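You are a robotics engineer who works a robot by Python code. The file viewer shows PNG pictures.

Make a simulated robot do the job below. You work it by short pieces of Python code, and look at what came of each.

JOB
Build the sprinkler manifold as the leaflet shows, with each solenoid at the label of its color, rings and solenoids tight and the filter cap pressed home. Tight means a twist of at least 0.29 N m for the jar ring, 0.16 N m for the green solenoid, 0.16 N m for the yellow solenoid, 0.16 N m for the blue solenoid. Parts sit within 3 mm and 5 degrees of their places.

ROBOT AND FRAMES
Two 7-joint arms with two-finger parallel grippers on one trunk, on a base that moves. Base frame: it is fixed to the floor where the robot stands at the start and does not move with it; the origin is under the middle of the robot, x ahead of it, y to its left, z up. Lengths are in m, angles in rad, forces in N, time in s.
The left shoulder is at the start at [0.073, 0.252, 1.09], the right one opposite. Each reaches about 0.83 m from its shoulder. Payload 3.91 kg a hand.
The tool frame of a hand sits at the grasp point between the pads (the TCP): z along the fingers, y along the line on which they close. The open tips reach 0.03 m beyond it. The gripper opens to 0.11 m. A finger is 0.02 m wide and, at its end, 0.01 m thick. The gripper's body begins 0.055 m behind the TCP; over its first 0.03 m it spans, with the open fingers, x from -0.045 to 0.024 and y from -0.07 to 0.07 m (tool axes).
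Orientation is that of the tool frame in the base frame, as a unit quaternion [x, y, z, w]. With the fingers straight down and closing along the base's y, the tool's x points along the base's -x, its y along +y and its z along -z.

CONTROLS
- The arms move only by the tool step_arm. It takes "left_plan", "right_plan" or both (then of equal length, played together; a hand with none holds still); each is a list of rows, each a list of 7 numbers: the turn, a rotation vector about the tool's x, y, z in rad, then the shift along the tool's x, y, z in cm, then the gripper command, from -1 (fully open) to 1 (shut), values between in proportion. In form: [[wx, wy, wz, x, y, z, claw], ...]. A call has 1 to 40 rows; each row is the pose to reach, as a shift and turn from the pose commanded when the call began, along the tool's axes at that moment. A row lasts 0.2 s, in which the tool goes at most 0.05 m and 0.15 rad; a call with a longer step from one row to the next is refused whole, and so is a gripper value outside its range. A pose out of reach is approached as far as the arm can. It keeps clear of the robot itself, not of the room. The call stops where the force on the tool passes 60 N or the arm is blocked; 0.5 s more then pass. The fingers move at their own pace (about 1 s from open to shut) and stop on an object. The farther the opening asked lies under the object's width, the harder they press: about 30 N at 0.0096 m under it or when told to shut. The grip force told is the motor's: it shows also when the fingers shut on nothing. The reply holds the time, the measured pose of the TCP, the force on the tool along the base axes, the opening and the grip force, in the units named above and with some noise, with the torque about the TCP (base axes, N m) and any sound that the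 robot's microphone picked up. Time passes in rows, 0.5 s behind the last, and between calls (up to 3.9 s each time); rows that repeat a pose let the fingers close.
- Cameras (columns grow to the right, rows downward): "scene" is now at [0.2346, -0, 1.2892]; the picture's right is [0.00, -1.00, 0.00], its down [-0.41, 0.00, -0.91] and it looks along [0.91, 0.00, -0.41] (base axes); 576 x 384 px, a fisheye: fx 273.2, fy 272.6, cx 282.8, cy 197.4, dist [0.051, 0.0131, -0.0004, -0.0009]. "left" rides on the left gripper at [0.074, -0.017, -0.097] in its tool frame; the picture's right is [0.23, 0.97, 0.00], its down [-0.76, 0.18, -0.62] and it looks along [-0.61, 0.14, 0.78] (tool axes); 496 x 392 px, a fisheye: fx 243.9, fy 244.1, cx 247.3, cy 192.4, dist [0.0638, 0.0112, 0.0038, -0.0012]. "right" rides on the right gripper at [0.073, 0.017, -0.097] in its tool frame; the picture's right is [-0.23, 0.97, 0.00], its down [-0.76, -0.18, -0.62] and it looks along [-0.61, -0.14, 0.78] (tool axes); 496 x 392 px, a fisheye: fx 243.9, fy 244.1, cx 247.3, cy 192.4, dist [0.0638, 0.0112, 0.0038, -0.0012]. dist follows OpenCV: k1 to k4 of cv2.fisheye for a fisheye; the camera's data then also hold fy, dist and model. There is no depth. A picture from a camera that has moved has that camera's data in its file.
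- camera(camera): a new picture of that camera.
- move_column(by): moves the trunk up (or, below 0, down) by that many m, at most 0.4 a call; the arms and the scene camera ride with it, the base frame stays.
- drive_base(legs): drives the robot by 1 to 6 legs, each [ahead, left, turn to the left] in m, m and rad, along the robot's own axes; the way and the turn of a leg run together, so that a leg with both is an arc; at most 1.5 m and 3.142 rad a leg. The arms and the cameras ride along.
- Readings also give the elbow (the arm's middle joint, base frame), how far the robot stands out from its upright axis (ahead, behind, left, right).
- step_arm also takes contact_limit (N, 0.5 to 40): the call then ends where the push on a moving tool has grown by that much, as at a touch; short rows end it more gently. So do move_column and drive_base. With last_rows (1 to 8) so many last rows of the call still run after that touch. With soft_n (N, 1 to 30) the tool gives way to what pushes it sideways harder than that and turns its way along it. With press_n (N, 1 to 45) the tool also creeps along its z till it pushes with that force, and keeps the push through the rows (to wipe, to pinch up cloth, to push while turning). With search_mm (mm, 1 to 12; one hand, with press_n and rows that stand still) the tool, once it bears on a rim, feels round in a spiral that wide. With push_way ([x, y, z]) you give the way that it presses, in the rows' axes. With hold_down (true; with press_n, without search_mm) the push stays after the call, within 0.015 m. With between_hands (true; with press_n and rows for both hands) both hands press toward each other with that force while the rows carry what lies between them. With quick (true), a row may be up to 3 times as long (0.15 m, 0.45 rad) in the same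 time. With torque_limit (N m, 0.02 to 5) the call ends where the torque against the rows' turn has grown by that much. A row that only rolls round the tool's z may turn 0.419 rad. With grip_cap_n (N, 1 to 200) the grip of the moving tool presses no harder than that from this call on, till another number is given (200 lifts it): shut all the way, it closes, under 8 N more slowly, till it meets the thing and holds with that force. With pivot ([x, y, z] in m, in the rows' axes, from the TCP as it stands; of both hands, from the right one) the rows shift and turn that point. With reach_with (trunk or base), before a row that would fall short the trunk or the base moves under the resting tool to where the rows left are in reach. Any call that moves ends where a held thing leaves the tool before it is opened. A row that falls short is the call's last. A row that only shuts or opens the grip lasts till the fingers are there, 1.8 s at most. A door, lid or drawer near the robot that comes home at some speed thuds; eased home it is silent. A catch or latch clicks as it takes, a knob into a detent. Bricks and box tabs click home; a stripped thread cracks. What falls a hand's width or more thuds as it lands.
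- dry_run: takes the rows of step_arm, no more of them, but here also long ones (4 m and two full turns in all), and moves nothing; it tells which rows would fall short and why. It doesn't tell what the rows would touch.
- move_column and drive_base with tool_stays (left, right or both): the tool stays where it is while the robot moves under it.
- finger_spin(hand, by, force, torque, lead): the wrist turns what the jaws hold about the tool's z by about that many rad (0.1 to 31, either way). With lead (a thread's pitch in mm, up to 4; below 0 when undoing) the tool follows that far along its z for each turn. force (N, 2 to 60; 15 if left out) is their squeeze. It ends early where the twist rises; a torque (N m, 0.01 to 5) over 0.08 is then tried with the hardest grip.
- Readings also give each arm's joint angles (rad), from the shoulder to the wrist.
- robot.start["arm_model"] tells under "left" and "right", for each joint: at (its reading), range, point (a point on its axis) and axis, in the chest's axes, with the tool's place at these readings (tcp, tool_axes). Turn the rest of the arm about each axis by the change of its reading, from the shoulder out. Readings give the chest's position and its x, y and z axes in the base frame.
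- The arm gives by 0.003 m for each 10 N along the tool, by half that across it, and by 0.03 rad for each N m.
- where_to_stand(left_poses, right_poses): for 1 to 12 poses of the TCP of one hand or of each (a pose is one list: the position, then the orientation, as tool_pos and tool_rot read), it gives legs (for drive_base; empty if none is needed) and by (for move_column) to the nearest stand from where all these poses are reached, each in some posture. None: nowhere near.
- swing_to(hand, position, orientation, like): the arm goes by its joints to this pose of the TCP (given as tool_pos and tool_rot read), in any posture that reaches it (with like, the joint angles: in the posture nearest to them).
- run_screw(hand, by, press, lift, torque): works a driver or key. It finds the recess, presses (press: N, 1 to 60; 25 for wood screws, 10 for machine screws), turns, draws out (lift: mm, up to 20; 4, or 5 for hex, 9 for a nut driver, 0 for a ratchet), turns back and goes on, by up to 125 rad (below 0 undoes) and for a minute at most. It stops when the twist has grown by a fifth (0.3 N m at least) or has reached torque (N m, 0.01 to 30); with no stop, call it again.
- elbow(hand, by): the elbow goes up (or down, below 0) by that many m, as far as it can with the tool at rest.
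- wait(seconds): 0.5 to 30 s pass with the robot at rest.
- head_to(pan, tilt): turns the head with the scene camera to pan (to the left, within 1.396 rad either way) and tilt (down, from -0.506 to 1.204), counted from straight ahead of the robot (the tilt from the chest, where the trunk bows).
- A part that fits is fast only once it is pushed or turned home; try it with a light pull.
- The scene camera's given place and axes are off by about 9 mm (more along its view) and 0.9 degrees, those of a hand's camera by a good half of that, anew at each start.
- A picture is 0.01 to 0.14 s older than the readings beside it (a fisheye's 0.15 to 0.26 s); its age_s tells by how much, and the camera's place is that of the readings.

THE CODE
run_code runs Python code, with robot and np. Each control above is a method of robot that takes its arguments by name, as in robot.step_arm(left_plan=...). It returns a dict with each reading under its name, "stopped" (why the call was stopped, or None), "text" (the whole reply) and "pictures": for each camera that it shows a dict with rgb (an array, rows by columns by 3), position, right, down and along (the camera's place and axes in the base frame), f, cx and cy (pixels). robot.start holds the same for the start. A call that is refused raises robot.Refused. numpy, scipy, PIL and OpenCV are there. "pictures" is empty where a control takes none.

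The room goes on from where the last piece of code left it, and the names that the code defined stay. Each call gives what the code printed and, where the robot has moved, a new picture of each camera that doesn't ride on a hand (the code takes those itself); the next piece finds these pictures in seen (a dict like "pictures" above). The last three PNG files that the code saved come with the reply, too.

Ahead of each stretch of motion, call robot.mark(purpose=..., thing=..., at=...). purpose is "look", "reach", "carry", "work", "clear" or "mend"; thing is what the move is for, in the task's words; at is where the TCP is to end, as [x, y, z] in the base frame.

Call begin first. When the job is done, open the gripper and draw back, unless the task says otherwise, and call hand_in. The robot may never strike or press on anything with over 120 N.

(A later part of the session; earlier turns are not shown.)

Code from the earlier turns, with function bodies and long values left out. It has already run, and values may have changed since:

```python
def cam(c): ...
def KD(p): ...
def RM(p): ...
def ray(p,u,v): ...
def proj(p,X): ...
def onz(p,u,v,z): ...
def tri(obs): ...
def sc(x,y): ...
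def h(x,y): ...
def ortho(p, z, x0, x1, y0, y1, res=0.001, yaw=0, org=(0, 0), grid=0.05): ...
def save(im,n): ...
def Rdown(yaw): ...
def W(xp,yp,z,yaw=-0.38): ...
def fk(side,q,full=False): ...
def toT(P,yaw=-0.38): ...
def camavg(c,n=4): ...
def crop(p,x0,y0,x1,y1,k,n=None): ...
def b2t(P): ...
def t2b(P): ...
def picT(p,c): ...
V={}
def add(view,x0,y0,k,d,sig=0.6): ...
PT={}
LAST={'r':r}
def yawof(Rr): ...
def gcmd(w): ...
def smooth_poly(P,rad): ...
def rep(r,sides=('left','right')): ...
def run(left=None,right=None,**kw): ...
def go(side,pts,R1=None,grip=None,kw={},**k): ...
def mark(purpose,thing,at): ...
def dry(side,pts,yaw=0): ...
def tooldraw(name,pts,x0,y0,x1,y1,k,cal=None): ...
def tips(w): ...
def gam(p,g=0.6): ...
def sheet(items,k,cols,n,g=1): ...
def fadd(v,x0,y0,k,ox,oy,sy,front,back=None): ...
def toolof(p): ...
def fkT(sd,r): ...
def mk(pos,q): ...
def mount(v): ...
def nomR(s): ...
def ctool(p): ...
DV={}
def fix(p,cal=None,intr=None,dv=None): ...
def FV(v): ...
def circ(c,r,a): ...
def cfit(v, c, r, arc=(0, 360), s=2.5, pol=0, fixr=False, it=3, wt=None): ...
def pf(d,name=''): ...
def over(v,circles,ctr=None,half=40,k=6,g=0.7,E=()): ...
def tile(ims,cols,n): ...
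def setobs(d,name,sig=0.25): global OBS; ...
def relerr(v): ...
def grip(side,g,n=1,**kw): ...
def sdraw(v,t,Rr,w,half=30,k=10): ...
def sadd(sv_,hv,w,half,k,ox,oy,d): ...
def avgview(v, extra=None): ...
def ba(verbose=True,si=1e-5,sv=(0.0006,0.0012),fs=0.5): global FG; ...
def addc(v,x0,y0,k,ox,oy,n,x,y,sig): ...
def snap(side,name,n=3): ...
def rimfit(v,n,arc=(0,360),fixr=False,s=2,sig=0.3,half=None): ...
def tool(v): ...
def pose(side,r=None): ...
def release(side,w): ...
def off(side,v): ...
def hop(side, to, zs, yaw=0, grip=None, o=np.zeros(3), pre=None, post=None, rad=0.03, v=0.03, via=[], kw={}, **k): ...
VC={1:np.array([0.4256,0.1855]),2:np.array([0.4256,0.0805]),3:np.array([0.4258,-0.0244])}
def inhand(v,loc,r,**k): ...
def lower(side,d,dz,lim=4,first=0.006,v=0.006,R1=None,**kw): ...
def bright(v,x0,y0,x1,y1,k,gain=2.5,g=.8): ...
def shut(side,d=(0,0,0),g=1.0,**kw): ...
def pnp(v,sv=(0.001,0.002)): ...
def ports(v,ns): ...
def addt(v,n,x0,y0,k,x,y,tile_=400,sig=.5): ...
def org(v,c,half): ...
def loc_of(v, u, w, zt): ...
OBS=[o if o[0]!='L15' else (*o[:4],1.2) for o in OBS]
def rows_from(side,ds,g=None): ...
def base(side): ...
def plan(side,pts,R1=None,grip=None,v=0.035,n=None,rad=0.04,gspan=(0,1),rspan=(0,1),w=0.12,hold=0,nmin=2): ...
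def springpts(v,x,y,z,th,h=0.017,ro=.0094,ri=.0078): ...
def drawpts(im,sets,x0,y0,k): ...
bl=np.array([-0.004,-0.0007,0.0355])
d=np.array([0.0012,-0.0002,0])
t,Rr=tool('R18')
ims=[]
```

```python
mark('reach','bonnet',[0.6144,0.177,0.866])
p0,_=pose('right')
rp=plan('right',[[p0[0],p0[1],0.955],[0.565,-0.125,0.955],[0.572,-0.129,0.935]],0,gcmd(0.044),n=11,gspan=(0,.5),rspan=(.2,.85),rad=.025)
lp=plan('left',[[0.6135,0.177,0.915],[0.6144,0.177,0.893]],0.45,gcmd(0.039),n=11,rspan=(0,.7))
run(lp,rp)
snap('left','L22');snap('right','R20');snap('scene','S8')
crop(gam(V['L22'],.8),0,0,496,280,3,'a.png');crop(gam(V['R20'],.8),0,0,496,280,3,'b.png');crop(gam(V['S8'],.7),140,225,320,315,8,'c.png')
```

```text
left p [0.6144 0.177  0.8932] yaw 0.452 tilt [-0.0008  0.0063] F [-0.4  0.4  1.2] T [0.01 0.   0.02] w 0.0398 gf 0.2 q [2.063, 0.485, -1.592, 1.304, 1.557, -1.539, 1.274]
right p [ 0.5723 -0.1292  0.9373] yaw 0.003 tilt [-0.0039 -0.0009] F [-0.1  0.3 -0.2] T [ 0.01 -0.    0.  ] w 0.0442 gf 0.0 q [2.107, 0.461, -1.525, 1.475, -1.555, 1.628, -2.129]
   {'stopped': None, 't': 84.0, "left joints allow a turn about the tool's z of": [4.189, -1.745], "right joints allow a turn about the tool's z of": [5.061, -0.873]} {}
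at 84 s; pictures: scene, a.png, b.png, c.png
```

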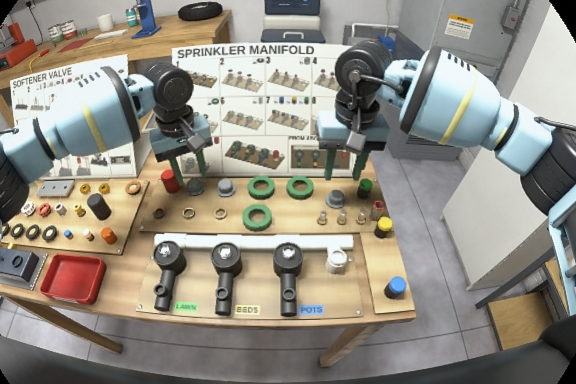

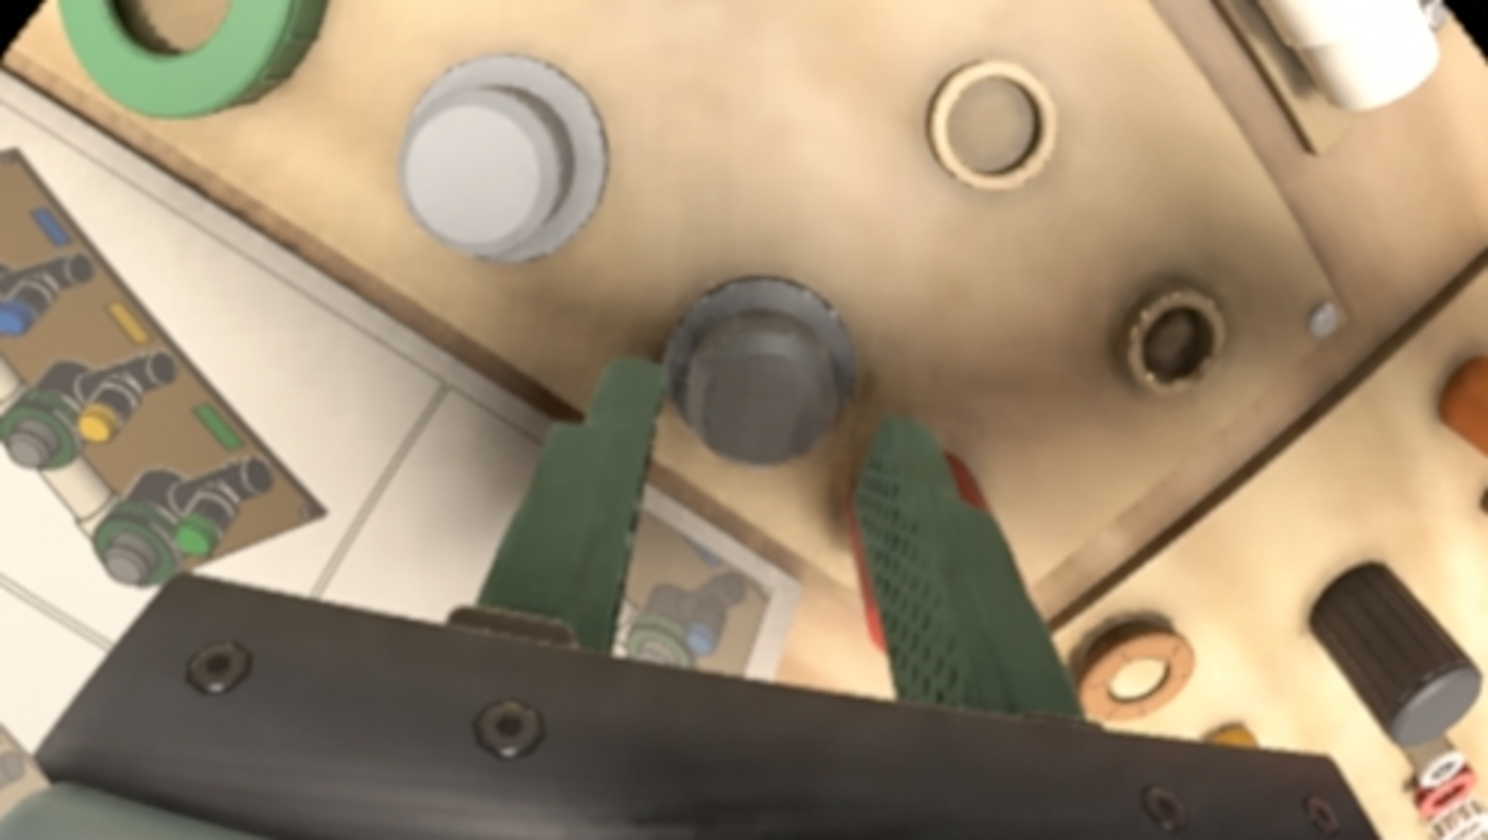

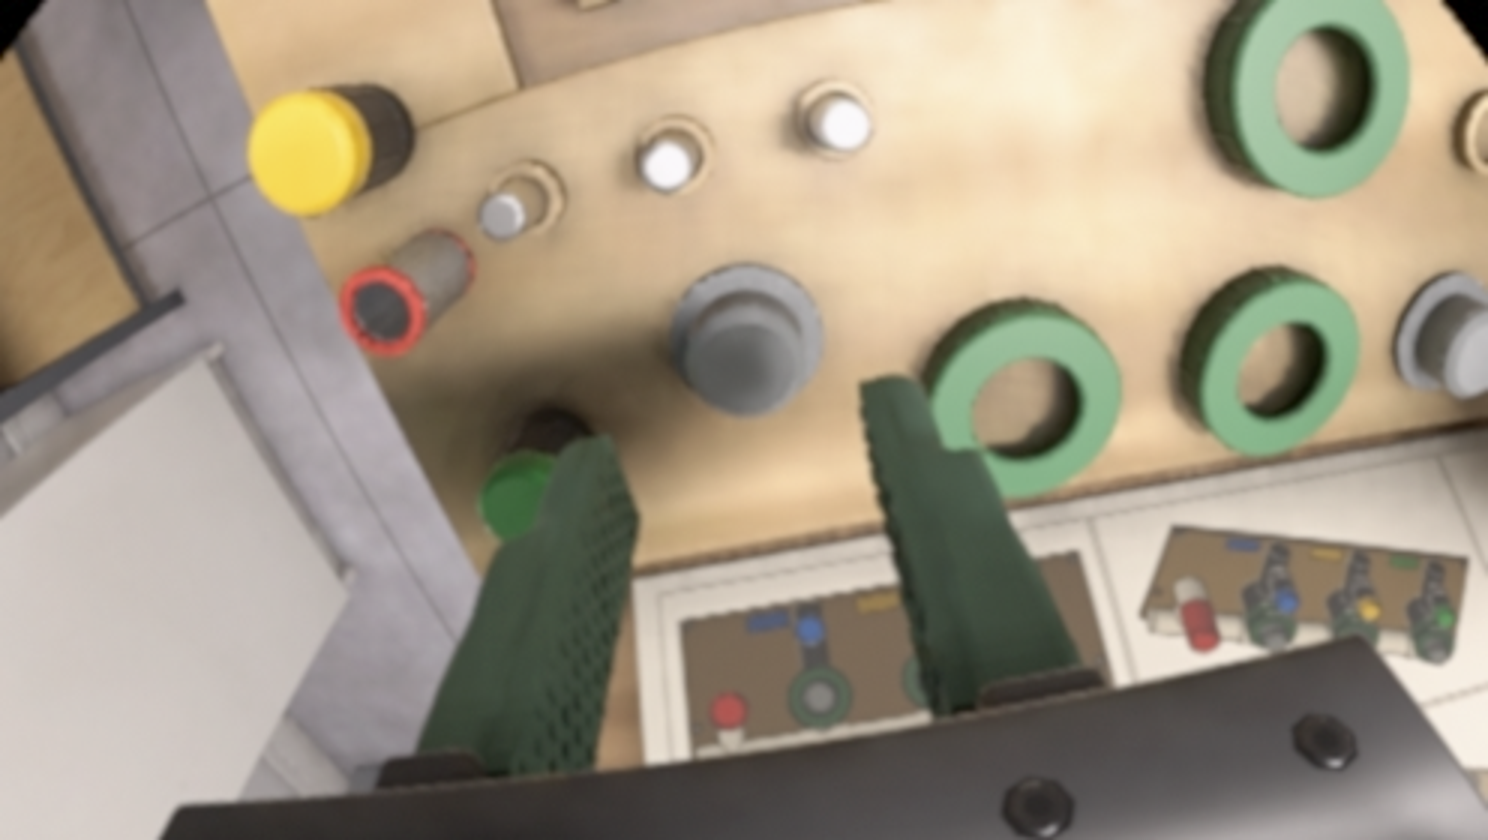

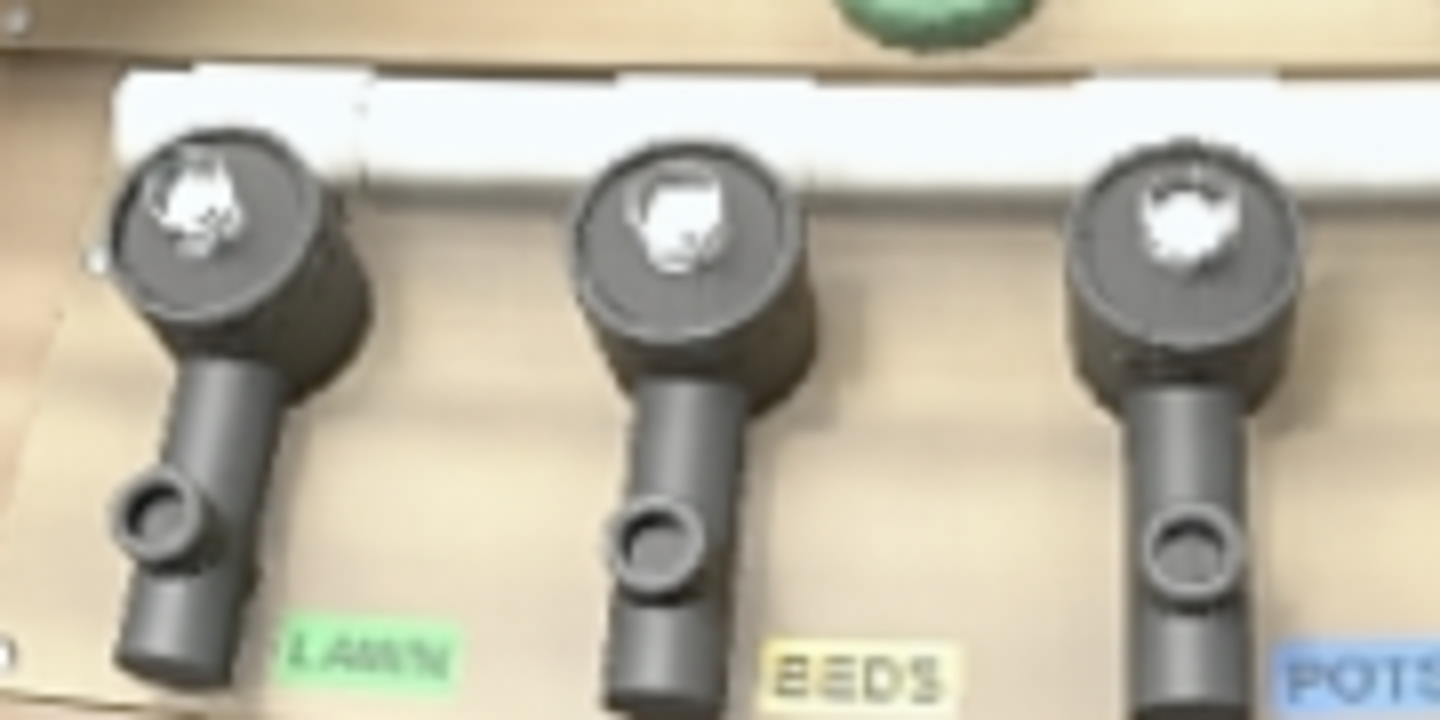

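```python
OBS=[o for o in OBS if o[0]!='L21' and o[1] not in('B1','B2','B3') or o[0] in('S0','S1','S3','L1','R1','R0') ]
add('L22',0,0,3,dict(sTFL=(1323,318),N2=(992,125),N1=(1175,340)),0.4)
add('L20',0,0,3,dict(N3=(535,48),N2=(804,101),N1=(1048,178)),0.4)
add('L15',0,0,3,dict(N3=(1292,310)),0.6);add('L18',0,0,3,dict(N3=(480,587)),0.5);add('R8',0,0,3,dict(N2=(1088,587),N1=(1257,555)),0.5);add('R15',0,0,3,dict(N3=(1183,566),N2=(1339,537)),0.5)
add('R20',0,0,3,dict(P1=(839,124),P2=(664,165),P3=(502,216),yel=(301,155),scr=(381,311),G1=(1327,89),G2=(1283,371),G3=(1026,409)),0.4)
ba([])
ims=[]
for v,n,arc in(('L22','B1',(110,300)),('L22','B2',(0,360)),('L20','B1',(70,290)),('L20','B2',(20,260)),('R20','B3',(70,290)),('L3','B2',(60,230)),('L15','B3',(70,250)),('L1','B1',(70,290))):
    c=PT[n].copy();c[2]=0.831;d=pf(cfit(v,c,0.022,pol=0,s=2.5,arc=arc),n);ims.append(over(v,[(d['c'],d['r'])],half=44,k=4,g=.6,E=[d['E']]))
    if v in('L22','L20','R20'): setobs(d,n+'f',.3)
for v,n in(('L20','G2'),('R20','G1'),('R20','G2'),('R20','G3'),('L15','G1'),('L18','G1')):
    d=pf(cfit(v,PT[n],0.016,pol=1,s=2.5,wt=(-1,1.5,-.5)),n);ims.append(over(v,[(d['c'],d['r'])],half=44,k=4,g=.6,E=[d['E']]));setobs(d,n,.3 if v!='L15' else .5)
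tile(ims,5,'a.png')
ba(['B1f','B2f','G1','G2','G3','P1','P2','P3','N1','N2','scr','yel','grn','blu','cap'])
print(DV['L22'],tool('L22')[0])
```

```text
scene [  6.5   3.4 -12.6  -4.6  19.7  -1.4] +- [1.  1.1 0.9 2.  1.8 1.3] int [-0. -0. -0.]
left [-4.1  6.8  8.6 -4.   0.7 -1.4] +- [0.2 0.6 0.8 1.7 1.3 1. ] int [-0. -0. -0.]
right [  1.1   0.7  10.9 -14.7  -7.3   1.6] +- [0.2 0.6 0.8 1.7 1.3 1. ] int [ 0.  0. -0.]
cost 201.0 base [ 0.0013 -0.0005  0.0003] finger [0.0095 0.0006 0.0294 0.0194]
rms {'L0': 0.33, 'L1': 0.36, 'L12': 0.35, 'L13': 0.23, 'L15': 0.84, 'L18': 0.23, 'L2': 0.2, 'L20': 0.21, 'L22': 0.17, 'L3': 0.13, 'L4': 0.2, 'L6': 0.18, 'L7': 0.17, 'L9': 0.38, 'R0': 0.43, 'R1': 0.31, 'R10': 0.05, 'R13': 0.49, 'R15': 0.4, 'R16': 0.05, 'R2': 0.26, 'R20': 0.46, 'R5': 0.32, 'R8': 0.38, 'R9': 0.04, 'S0': 0.34, 'S1': 0.25, 'S3': 0.32}
finger rms 0.5749827598050833 0.2501290569893299 touch [0.7696]
 out ('S3', 'F') [-0.6308  1.4215]
B1 L22 c [0.614 0.177 0.831] r 21.59 rms 0.17 n 30/38
B2 L22 c [0.6095 0.1059 0.831 ] r 21.57 rms 0.74 n 24/72
B1 L20 c [0.6137 0.1773 0.831 ] r 21.95 rms 0.22 n 32/44
B2 L20 c [0.6088 0.1061 0.831 ] r 21.47 rms 0.40 n 33/48
B3 R20 c [ 0.577  -0.1297  0.831 ] r 21.46 rms 0.15 n 36/44
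B2 L3 c [0.6065 0.1072 0.831 ] r 19.99 rms 0.28 n 24/34
B3 L15 c [ 0.5772 -0.1306  0.831 ] r 21.34 rms 0.28 n 28/36
B1 L1 c [0.6127 0.177  0.831 ] r 21.88 rms 0.20 n 41/44
G2 L20 c [0.61   0.028  0.8427] r 16.23 rms 0.17 n 71/72
G1 R20 c [0.5283 0.0336 0.8425] r 16.10 rms 0.18 n 68/72
G2 R20 c [0.6097 0.029  0.8427] r 16.15 rms 0.29 n 65/72
G3 R20 c [ 0.6099 -0.0554  0.8425] r 16.20 rms 0.15 n 69/72
G1 L15 c [0.5287 0.0336 0.8425] r 16.15 rms 0.48 n 46/72
G1 L18 c [0.5301 0.0327 0.8425] r 16.18 rms 0.16 n 71/72
scene [  6.6   3.7 -12.7  -3.9  19.6  -1.4] +- [1.  1.1 0.9 2.  1.8 1.3] int [-0. -0. -0.]
left [-4.1  6.7  8.6 -4.1  1.  -1.2] +- [0.2 0.6 0.8 1.7 1.3 1. ] int [-0. -0. -0.]
right [  1.1   0.7  10.9 -15.   -7.1   1.8] +- [0.2 0.6 0.8 1.7 1.3 1. ] int [ 0.  0. -0.]
cost 202.4 base [ 0.0013 -0.0004  0.0004] finger [0.0095 0.0006 0.0295 0.0195]
rms {'L0': 0.32, 'L1': 0.35, 'L12': 0.36, 'L13': 0.22, 'L15': 0.83, 'L18': 0.35, 'L2': 0.25, 'L20': 0.15, 'L22': 0.14, 'L3': 0.13, 'L4': 0.19, 'L6': 0.17, 'L7': 0.18, 'L9': 0.45, 'R0': 0.43, 'R1': 0.31, 'R10': 0.05, 'R13': 0.49, 'R15': 0.46, 'R16': 0.05, 'R2': 0.29, 'R20': 0.34, 'R5': 0.32, 'R8': 0.37, 'R9': 0.04, 'S0': 0.34, 'S1': 0.25, 'S3': 0.31}
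finger rms 0.5749200302625745 0.24202815498037428 touch [0.7207]
 out ('S3', 'F') [-0.6312  1.4275]
 out ('L9', 'G1') [0.1652 1.7857]
 out ('L15', 'P3') [1.0334 1.1843]
B1f [0.6144 0.1777 0.8287] [0.9 0.6 2.4]
B2f [0.611  0.1049 0.8246] [1.6 1.1 4.8]
G1 [0.5282 0.0333 0.8427] [0.4 0.3 1. ]
G2 [0.6096 0.0288 0.843 ] [0.5 0.4 1.1]
G3 [ 0.6099 -0.0554  0.8427] [0.7 0.4 1.2]
N1 [0.5418 0.2453 0.8333] [0.5 0.6 1.3]
N2 [0.5421 0.1776 0.8326] [0.5 0.4 1.1]
P1 [ 0.5242 -0.096   0.8548] [0.5 0.3 1. ]
P2 [ 0.5242 -0.1357  0.8536] [0.5 0.3 1. ]
P3 [ 0.5247 -0.1757  0.8536] [0.5 0.4 1.1]
blu [ 0.3681 -0.206   0.8623] [0.5 0.4 1.2]
cap [0.6187 0.2327 0.8678] [1.7 0.8 2.2]
grn [ 0.5987 -0.196   0.8636] [0.9 0.6 1.3]
scr [ 0.5345 -0.2081  0.8665] [0.5 0.5 1.1]
yel [ 0.494  -0.2127  0.8637] [0.5 0.4 1. ]
[-0.0002 -0.0002 -0.0007 -0.0005  0.     -0.0002] [0.6141 0.1772 0.8922]
at 84 s; pictures: a.png
```

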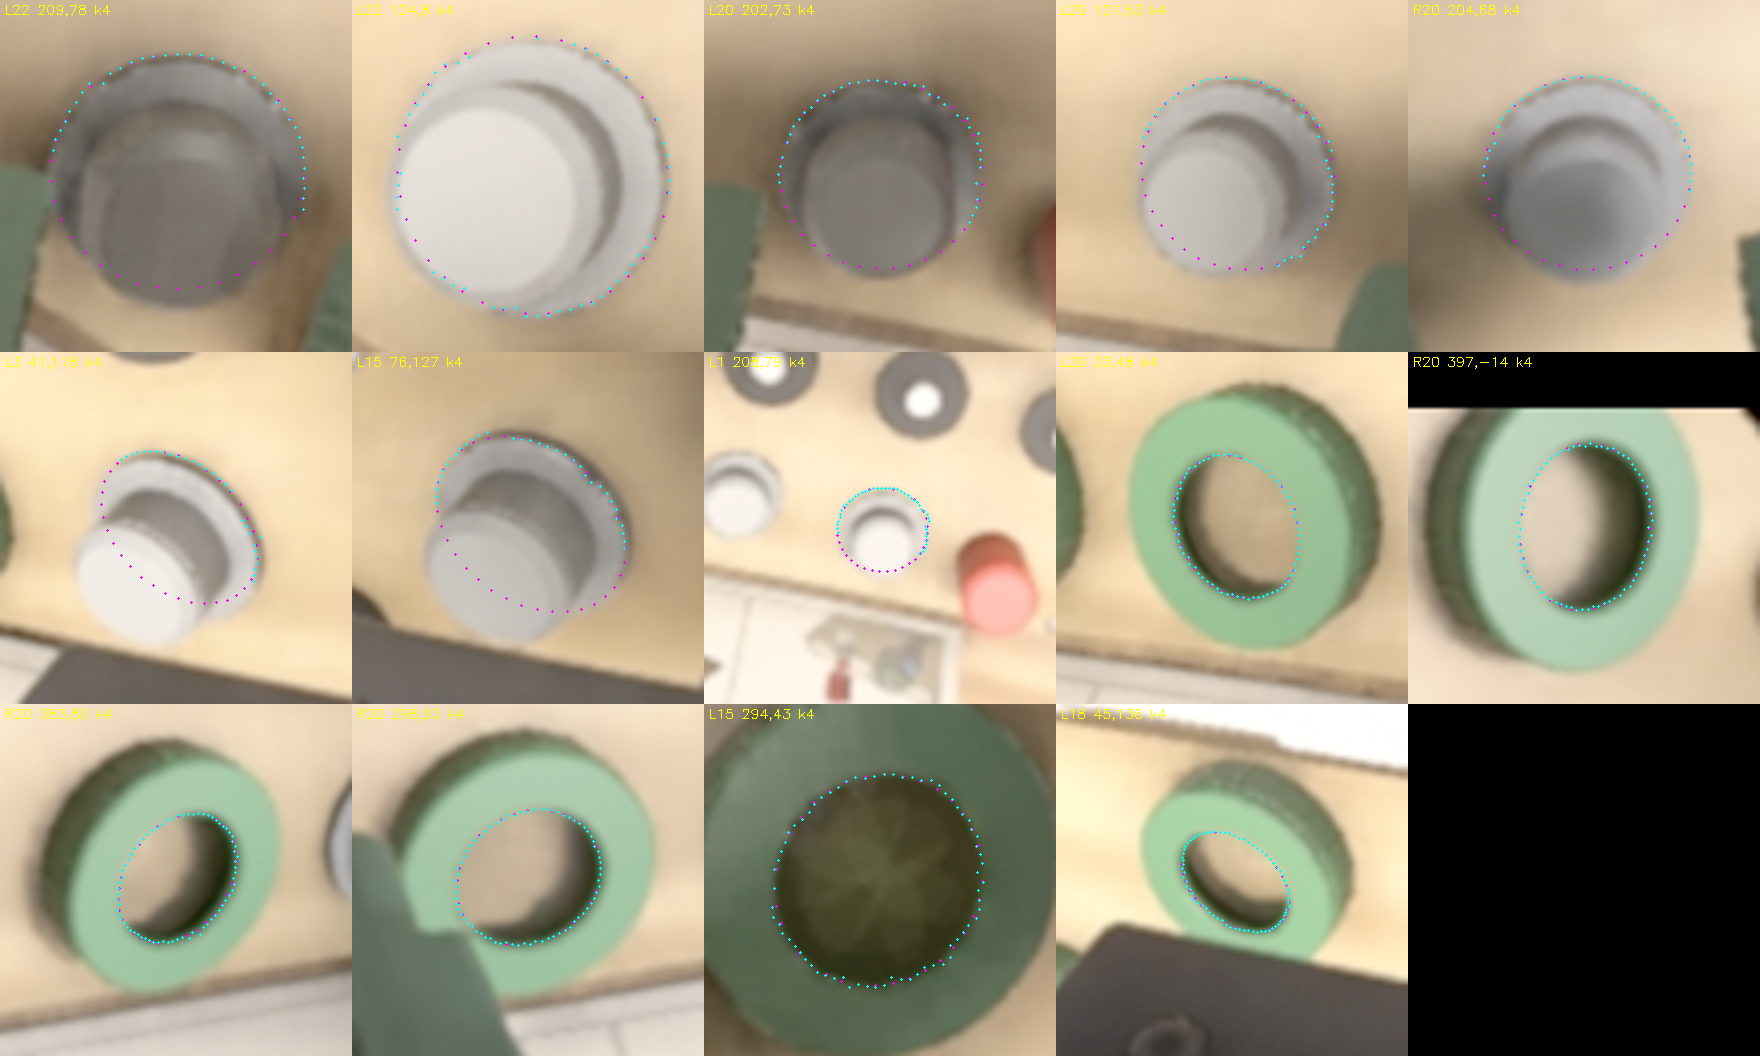

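```python
tg=np.array([0.6145,0.1773,0.866])-off('left','L22')
go('left',[tg+[0,0,0.015],tg],0.45,kw=dict(contact_limit=5),v=0.012,rad=0.005,rspan=(0,0.5))
assert not LAST['r']['stopped']
shut('left',grip_cap_n=20)
snap('left','L23');zB=ctool(V['L23'])[0][2];print(zB)
assert 0.025<LAST['r']['left_grip_width']<0.032 and LAST['r']['left_gripper_force']>8
mark('carry','bonnet',[*VC[1],0.9055])
hop('left',[0.4258,0.1857,0.934],0.945,0,v=0.035)
snap('left','L24',5);ports('L24',['O1'])
crop(gam(V['L24'],.7),0,0,496,280,3,'a.png')
tile([bright('L23',200,85,315,200,7,1.8),bright('L24',200,85,315,200,7,1.8)],2,'b.png')
```

```text
left p [0.6151 0.1774 0.8666] yaw 0.452 tilt [ 0.0017 -0.0036] F [-0.7  0.6  0.1] T [-0.01  0.   -0.01] w 0.0398 gf 0.1 q [2.018, 0.485, -1.595, 1.295, 1.531, -1.497, 1.267]
   {'stopped': None, 't': 85.5, "left joints allow a turn about the tool's z of": [4.189, -1.745]} {}
left p [0.6151 0.1774 0.8665] yaw 0.452 tilt [ 0.0017 -0.0036] F [ 0.3  0.9 -0.3] T [-0.    0.01  0.01] w 0.0303 gf 17.7 q [2.018, 0.485, -1.595, 1.295, 1.529, -1.497, 1.267]
   {'stopped': None, 't': 86.3, "left joints allow a turn about the tool's z of": [4.189, -1.745]} {'left_mean force': [-0.27, -0.22, -0.15], 'right_mean force': [-0.16, -0.33, -0.25]}
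0.8666882510663977
left p [0.4256 0.1864 0.9365] yaw -0.004 tilt [-0.0035 -0.0028] F [ 0.1 -0.5 -0.4] T [-0.    0.01  0.  ] w 0.0303 gf 17.9 q [2.128, 0.829, -1.541, 2.147, 1.63, -1.604, 1.319]
   {'stopped': None, 't': 89.0, "left joints allow a turn about the tool's z of": [4.189, -1.571]} {}
O1 L24 c [0.3613 0.1851 0.8623] r 7.49 rms 0.14 n 72/72
at 89 s; pictures: scene, a.png, b.png
```

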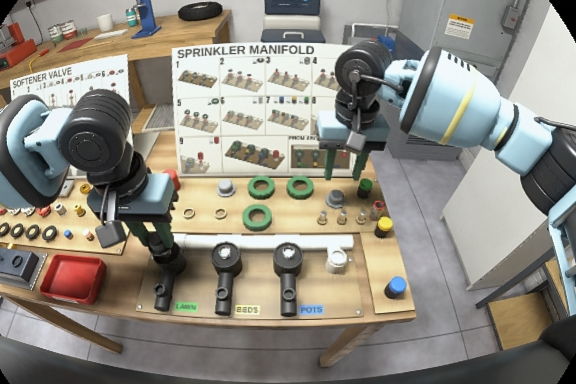

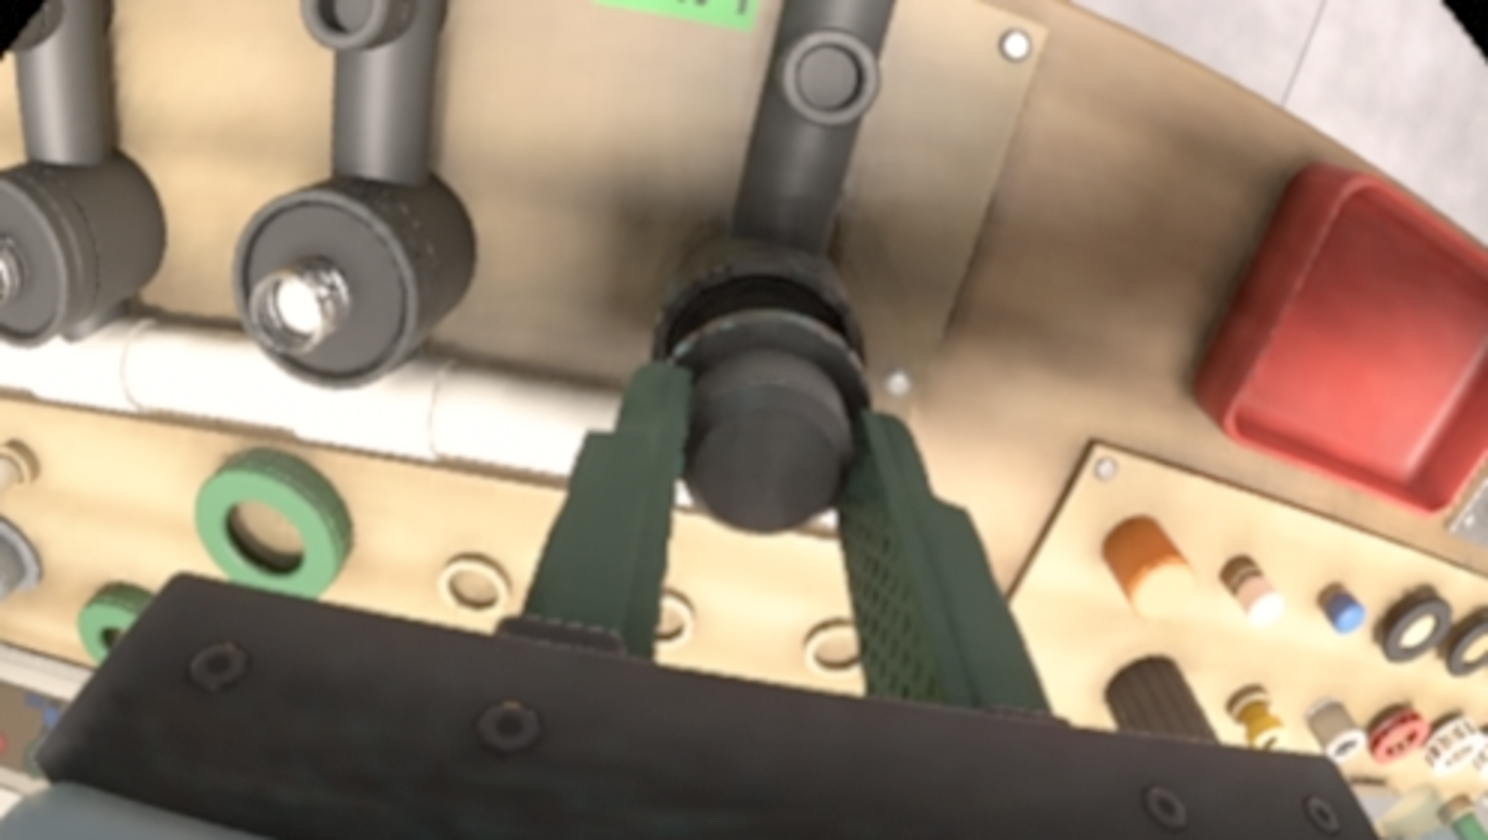

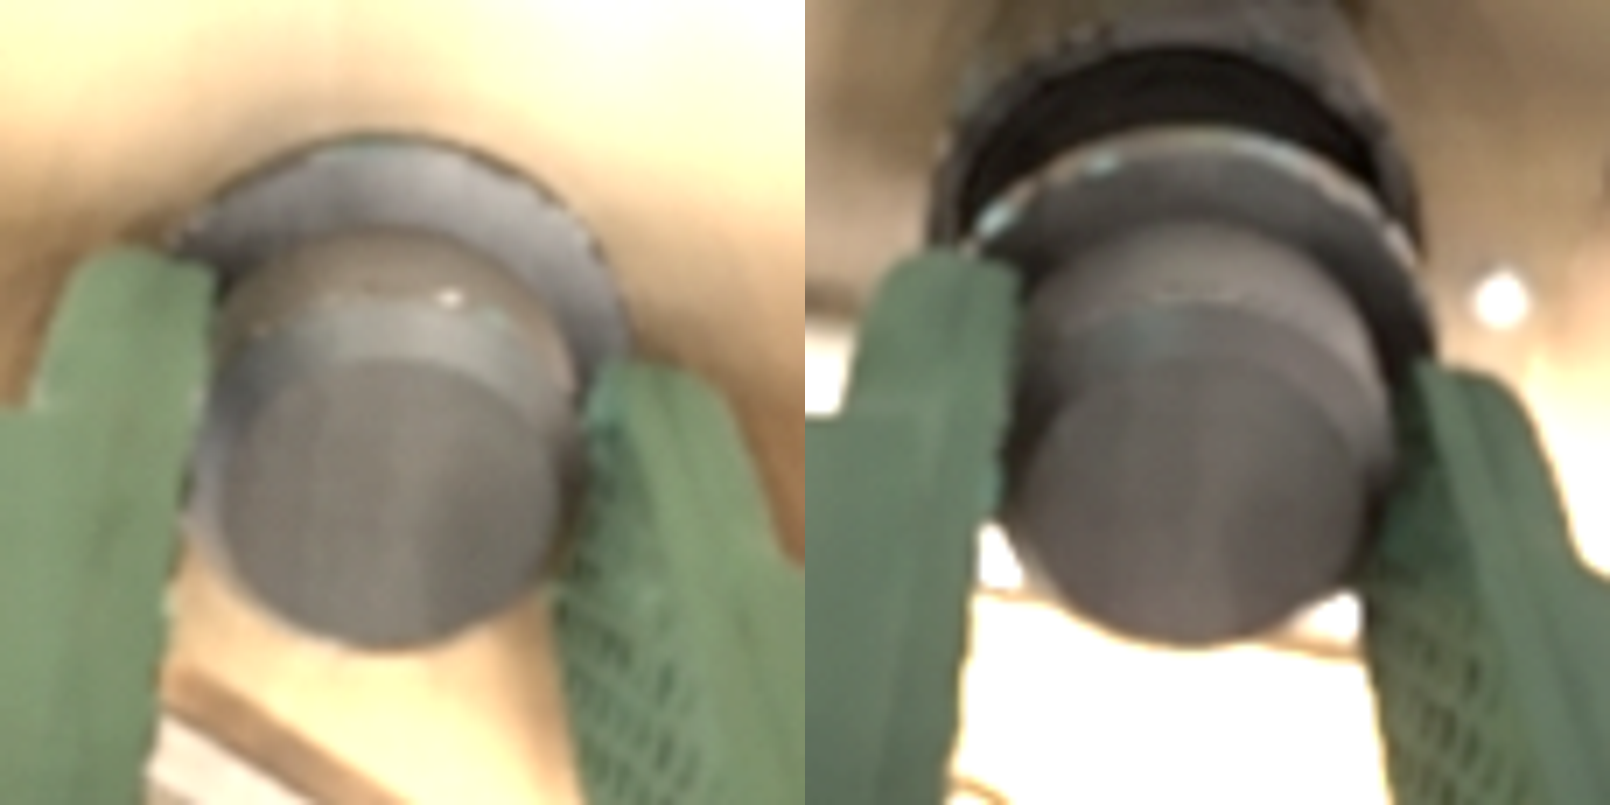

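```python
add('L24',0,0,3,dict(sBFL=(1015,45),sBBL=(897,382),sO1=(1105,468),N3=(474,583),K2=(291,303)),0.4)
t,Rr=pnp('L24')
d0=inhand('L23',[0,0,.037],0.0217,pol=1,s=2.5,arc=(145,275))
d1=inhand('L24',[0,0,.037],0.0217,pol=-1,s=2.5,arc=(110,245))
d2=pf(cfit('L24',[.4257,.1855,.871],0.0224,pol=1,s=2.5,arc=(110,255)),'rim')
d3=pf(cfit('L24',[.4257,.1855,.871],0.0224,pol=1,s=2.5,arc=(110,255),fixr=True),'rim')
d4=inhand('L24',[0,0,.037],0.0217,pol=-1,s=2.5,arc=(110,245),fixr=True)
tile([over('L23',[(d0['c'],d0['r'])],half=50,k=7,g=.5,E=[d0['E']]),over('L24',[(d1['c'],d1['r']),(d2['c'],d2['r'])],half=50,k=7,g=.5,E=[d1['E'],d2['E']])],2,'a.png')
```

```text
L24 dv [-0.4  0.8 -1.6  0.2 -0.6  0.3] res {'O1': [0.0, -0.3], 'sBFL': [-0.0, -0.2], 'sBBL': [-0.3, 0.2], 'sO1': [-0.4, 0.2], 'N3': [-0.2, 0.4], 'K2': [5.5, 0.2]}
  tool [0.4255 0.1869 0.9341] z [-0.0043 -0.0023 -1.    ] yaw -0.002
in hand [ 0.0003 -0.      0.037 ] L23 c [0.6148 0.1763 0.8297] r 21.60 rms 0.16 n 23/26
in hand [ 0.0001 -0.0002  0.037 ] L24 c [0.4252 0.1866 0.8971] r 21.95 rms 0.13 n 22/27
rim L24 c [0.4259 0.1862 0.871 ] r 22.25 rms 0.19 n 27/29
rim L24 c [0.426  0.1862 0.871 ] r 22.40 rms 0.20 n 26/29
in hand [ 0.0004 -0.0002  0.037 ] L24 c [0.4249 0.1866 0.8971] r 21.70 rms 0.15 n 22/27
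at 89 s; pictures: a.png
```

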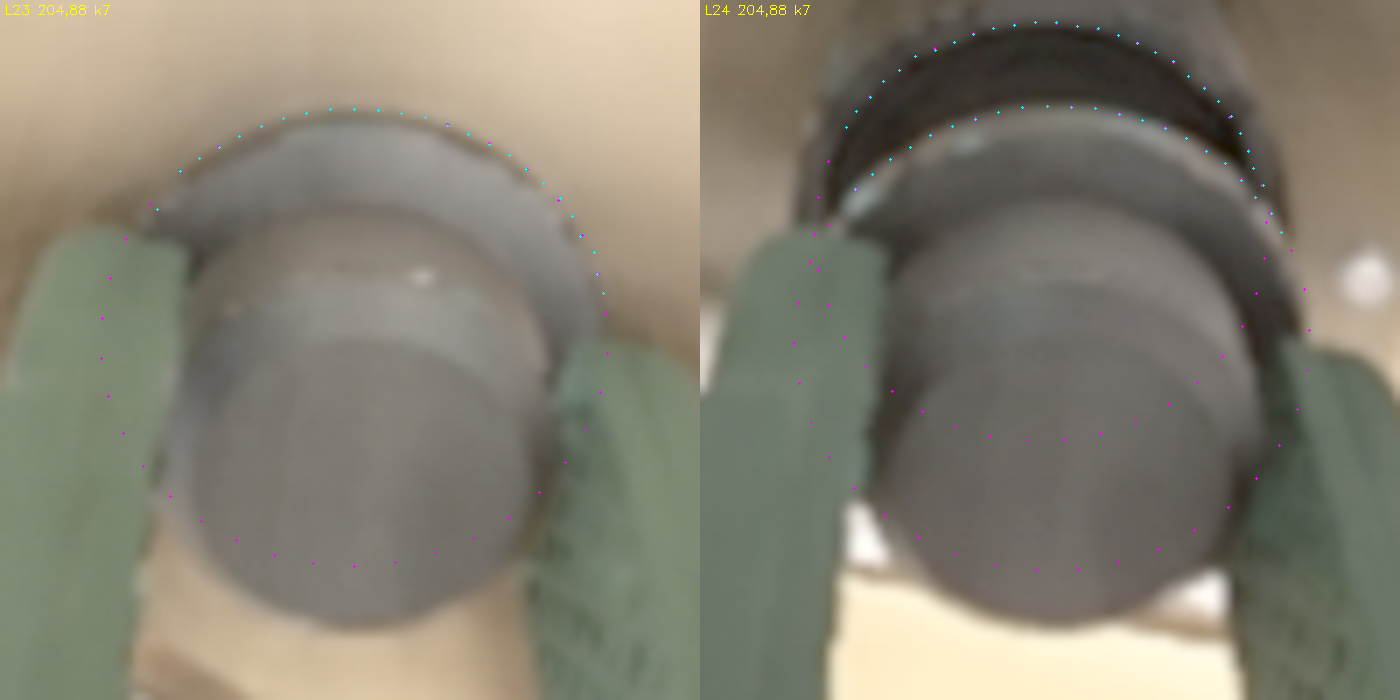

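```python
OBS=[o for o in OBS if (o[0],o[1])!=('L24','K2')]
lower('left',(0.0008,-0.0005),0.032,lim=3.5,v=0.006)
snap('left','L25',5);ports('L25',['O1']);pnp('L25')
tile([bright('L24',200,85,315,200,7,1.8),bright('L25',200,85,315,200,7,1.8)],2,'b.png')
```

```text
left p [0.4246 0.1839 0.9081] yaw -0.004 tilt [-0.0035 -0.0028] F [ 0.4 -0.1 -0.2] T [-0.01 -0.02 -0.05] w 0.0303 gf 17.3 q [2.073, 0.827, -1.567, 2.15, 1.562, -1.569, 1.321]
   {'stopped': "stopped in row 8 (left hand): the force on the tool changed by as much as was asked; the commanded pose now lies on the row's line, as far along as the tool got", 't': 91.2, "left joints allow a turn about the tool's z of": [4.189, -1.571], 'stopped in row 8 (left hand)': "the force on the tool changed by as much as was asked; the commanded pose now lies on the row's line, as far along as the tool got"} {}
O1 L25 c [0.3603 0.1855 0.8623] r 7.52 rms 0.14 n 72/72
L25 dv [ 0.4  0.2  0.   0.1 -0.2 -0. ] res {'O1': [0.0, 0.0]}
  tool [0.4254 0.1849 0.9084] z [-0.0033 -0.0018 -1.    ] yaw -0.003
at 91 s; pictures: scene, b.png
```

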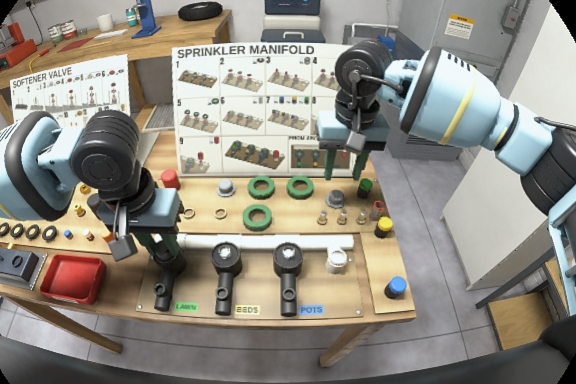

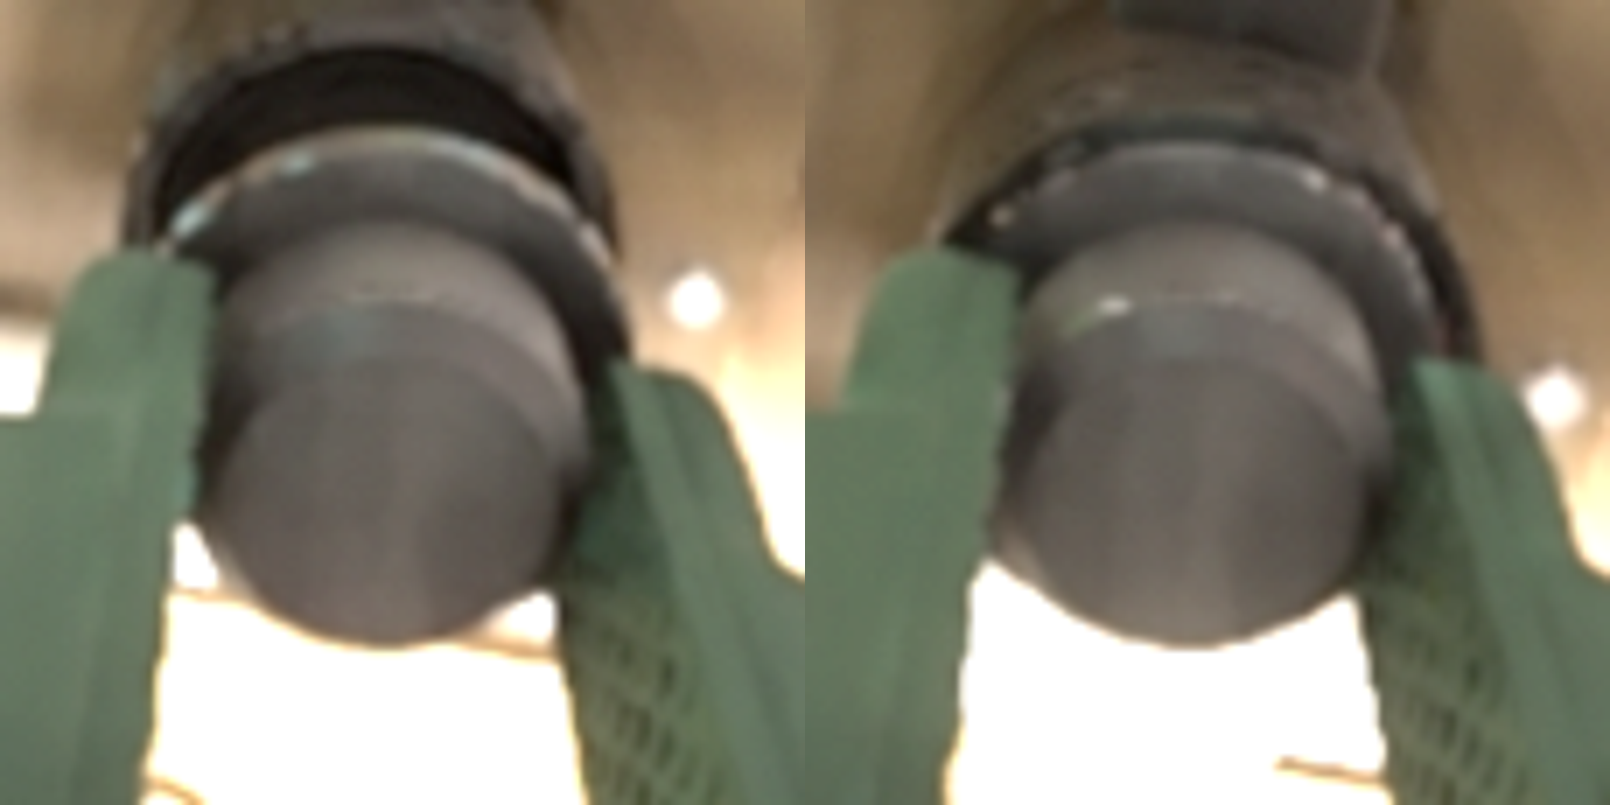

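```python
mark('clear','bonnet',pose('left')[0]);release('left',0.040)
snap('left','L26',5)
tile([bright('L25',200,85,315,200,7,1.8),bright('L26',200,85,315,200,7,1.8)],2,'b.png')
```

```text
left p [0.4246 0.1839 0.908 ] yaw -0.004 tilt [-0.0035 -0.0028] F [-0.2 -0.5  0.1] T [ 0.03 -0.01  0.  ] w 0.0402 gf 0.0 q [2.073, 0.827, -1.567, 2.15, 1.562, -1.569, 1.321]
   {'stopped': None, 't': 91.8, "left joints allow a turn about the tool's z of": [4.189, -1.571]} {'left_mean force': [-0.01, -0.39, 0.21], 'right_mean force': [-0.15, -0.27, 0.01]}
at 92 s; pictures: scene, b.png
```

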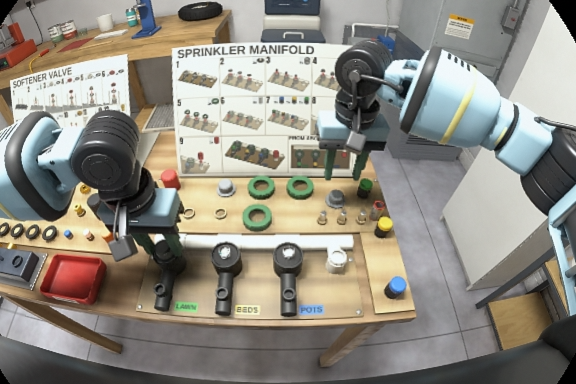

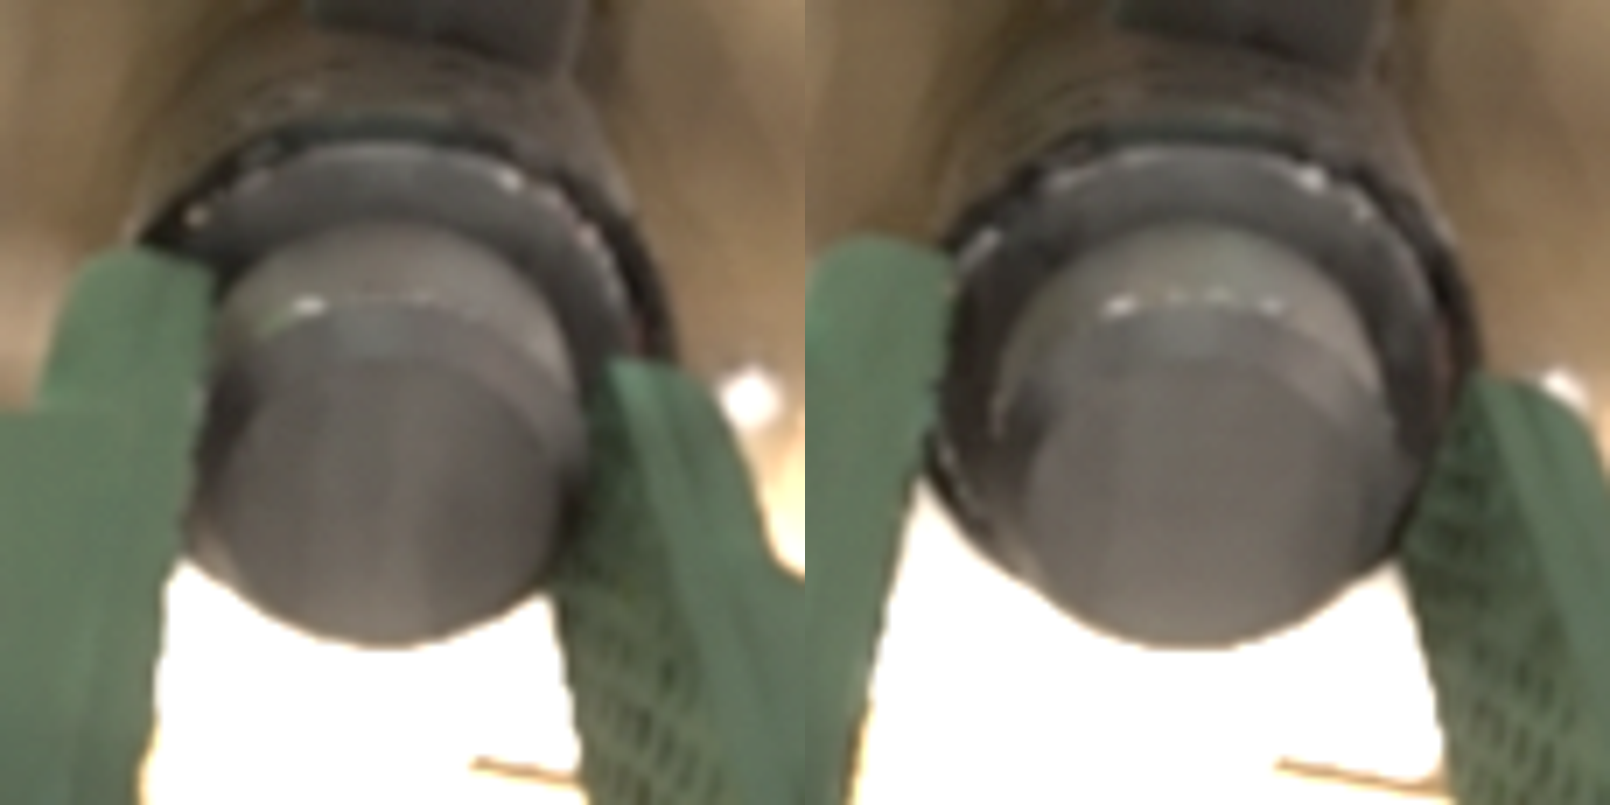

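```python
mark('reach','bonnet',[0.6095,0.106,0.866])
hop('left',[0.6095,0.106,0.893],0.945,0,gcmd(0.042),v=0.035)
snap('left','L27');t,Rr=tool('L27');print(t)
d=pf(cfit('L27',[.6095,.106,.8295],0.0217,pol=1,s=4,arc=(95,265),fixr=True),'B2')
tile([over('L27',[(d['c'],d['r'])],half=55,k=6,g=.6,E=[d['E']])],1,'a.png')
if d['n']>=20 and np.hypot(*(d['c']-t)[:2])<0.005:
    tg=np.array([*d['c'][:2],0.8662])-off('left','L27')
    go('left',[tg+[0,0,0.015],tg],0,kw=dict(contact_limit=5),v=0.012,rad=0.005,rspan=(0,0.5))
    assert not LAST['r']['stopped']
    shut('left')
    snap('left','L28');zB=ctool(V['L28'])[0][2];print(zB)
    assert 0.028<LAST['r']['left_grip_width']<0.032 and LAST['r']['left_gripper_force']>8
    mark('carry','bonnet',[*VC[2],0.908])
    hop('left',[0.4258,0.0806,0.934],0.945,0,v=0.035)
    snap('left','L29',5);ports('L29',['O2','O1']);t,Rr=pnp('L29')
    d4=inhand('L29',[0,0,.037],0.0217,pol=-1,s=3,arc=(110,245),fixr=True)
    d2=pf(cfit('L29',[.4257,.0806,.871],0.0224,pol=1,s=2.5,arc=(110,255),fixr=True),'rim')
    crop(gam(V['L29'],.7),0,0,496,280,3,'b.png')
    tile([over('L29',[(d4['c'],d4['r']),(d2['c'],d2['r'])],half=50,k=7,g=.5,E=[d4['E'],d2['E']])],1,'c.png')
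```

```text
left p [0.6105 0.1074 0.8935] yaw -0.004 tilt [0.002  0.0004] F [ 0.2  0.4 -0.6] T [-0.02  0.04  0.01] w 0.0422 gf 0.1 q [2.044, 0.332, -1.569, 1.237, 1.538, -1.546, 0.904]
   {'stopped': None, 't': 94.4, "left joints allow a turn about the tool's z of": [3.84, -2.094]} {}
[0.611  0.1082 0.8935]
B2 L27 c [0.6096 0.1062 0.8295] r 21.70 rms 0.15 n 21/34
left p [0.6082 0.106  0.8662] yaw 0.009 tilt [0. 0.] F [0.2 0.2 0.3] T [0.01 0.   0.  ] w 0.0422 gf 0.0 q [2.0, 0.33, -1.58, 1.237, 1.506, -1.51, 0.918]
   {'stopped': None, 't': 96.0, "left joints allow a turn about the tool's z of": [3.84, -2.094]} {}
left p [0.6082 0.106  0.8661] yaw 0.009 tilt [0. 0.] F [0.2 0.1 0.1] T [ 0.02 -0.    0.  ] w 0.0301 gf 17.4 q [2.0, 0.33, -1.58, 1.237, 1.506, -1.51, 0.918]
   {'stopped': None, 't': 96.9, "left joints allow a turn about the tool's z of": [3.84, -2.094]} {'left_mean force': [0.19, -0.01, -0.24], 'right_mean force': [0.1, -0.12, -0.2]}
0.8661044699893785
left p [0.4266 0.0806 0.9323] yaw 0.001 tilt [-0.0039 -0.0009] F [-0.1 -0.   0.1] T [-0.    0.01 -0.04] w 0.0301 gf 16.7 q [2.119, 0.504, -1.539, 2.018, 1.618, -1.602, 1.513]
   {'stopped': None, 't': 99.3, "left joints allow a turn about the tool's z of": [4.363, -1.396]} {}
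O2 L29 c [0.3611 0.0798 0.8629] r 7.34 rms 0.14 n 72/72
O1 L29 c [0.3608 0.1846 0.8623] r 6.64 rms 0.31 n 55/72
L29 dv [-0.3  0.6  0.5  0.6  0.2 -1. ] res {'O2': [0.0, -0.1], 'O1': [-0.0, 0.1]}
  tool [0.4268 0.0814 0.9333] z [-0.0034  0.0002 -1.    ] yaw -0.002
in hand [-0.0004 -0.0001  0.037 ] L29 c [0.4271 0.0813 0.8963] r 21.70 rms 0.15 n 25/27
rim L29 c [0.4256 0.0806 0.871 ] r 22.40 rms 0.15 n 22/29
at 99 s; pictures: scene, a.png, b.png, c.png
```

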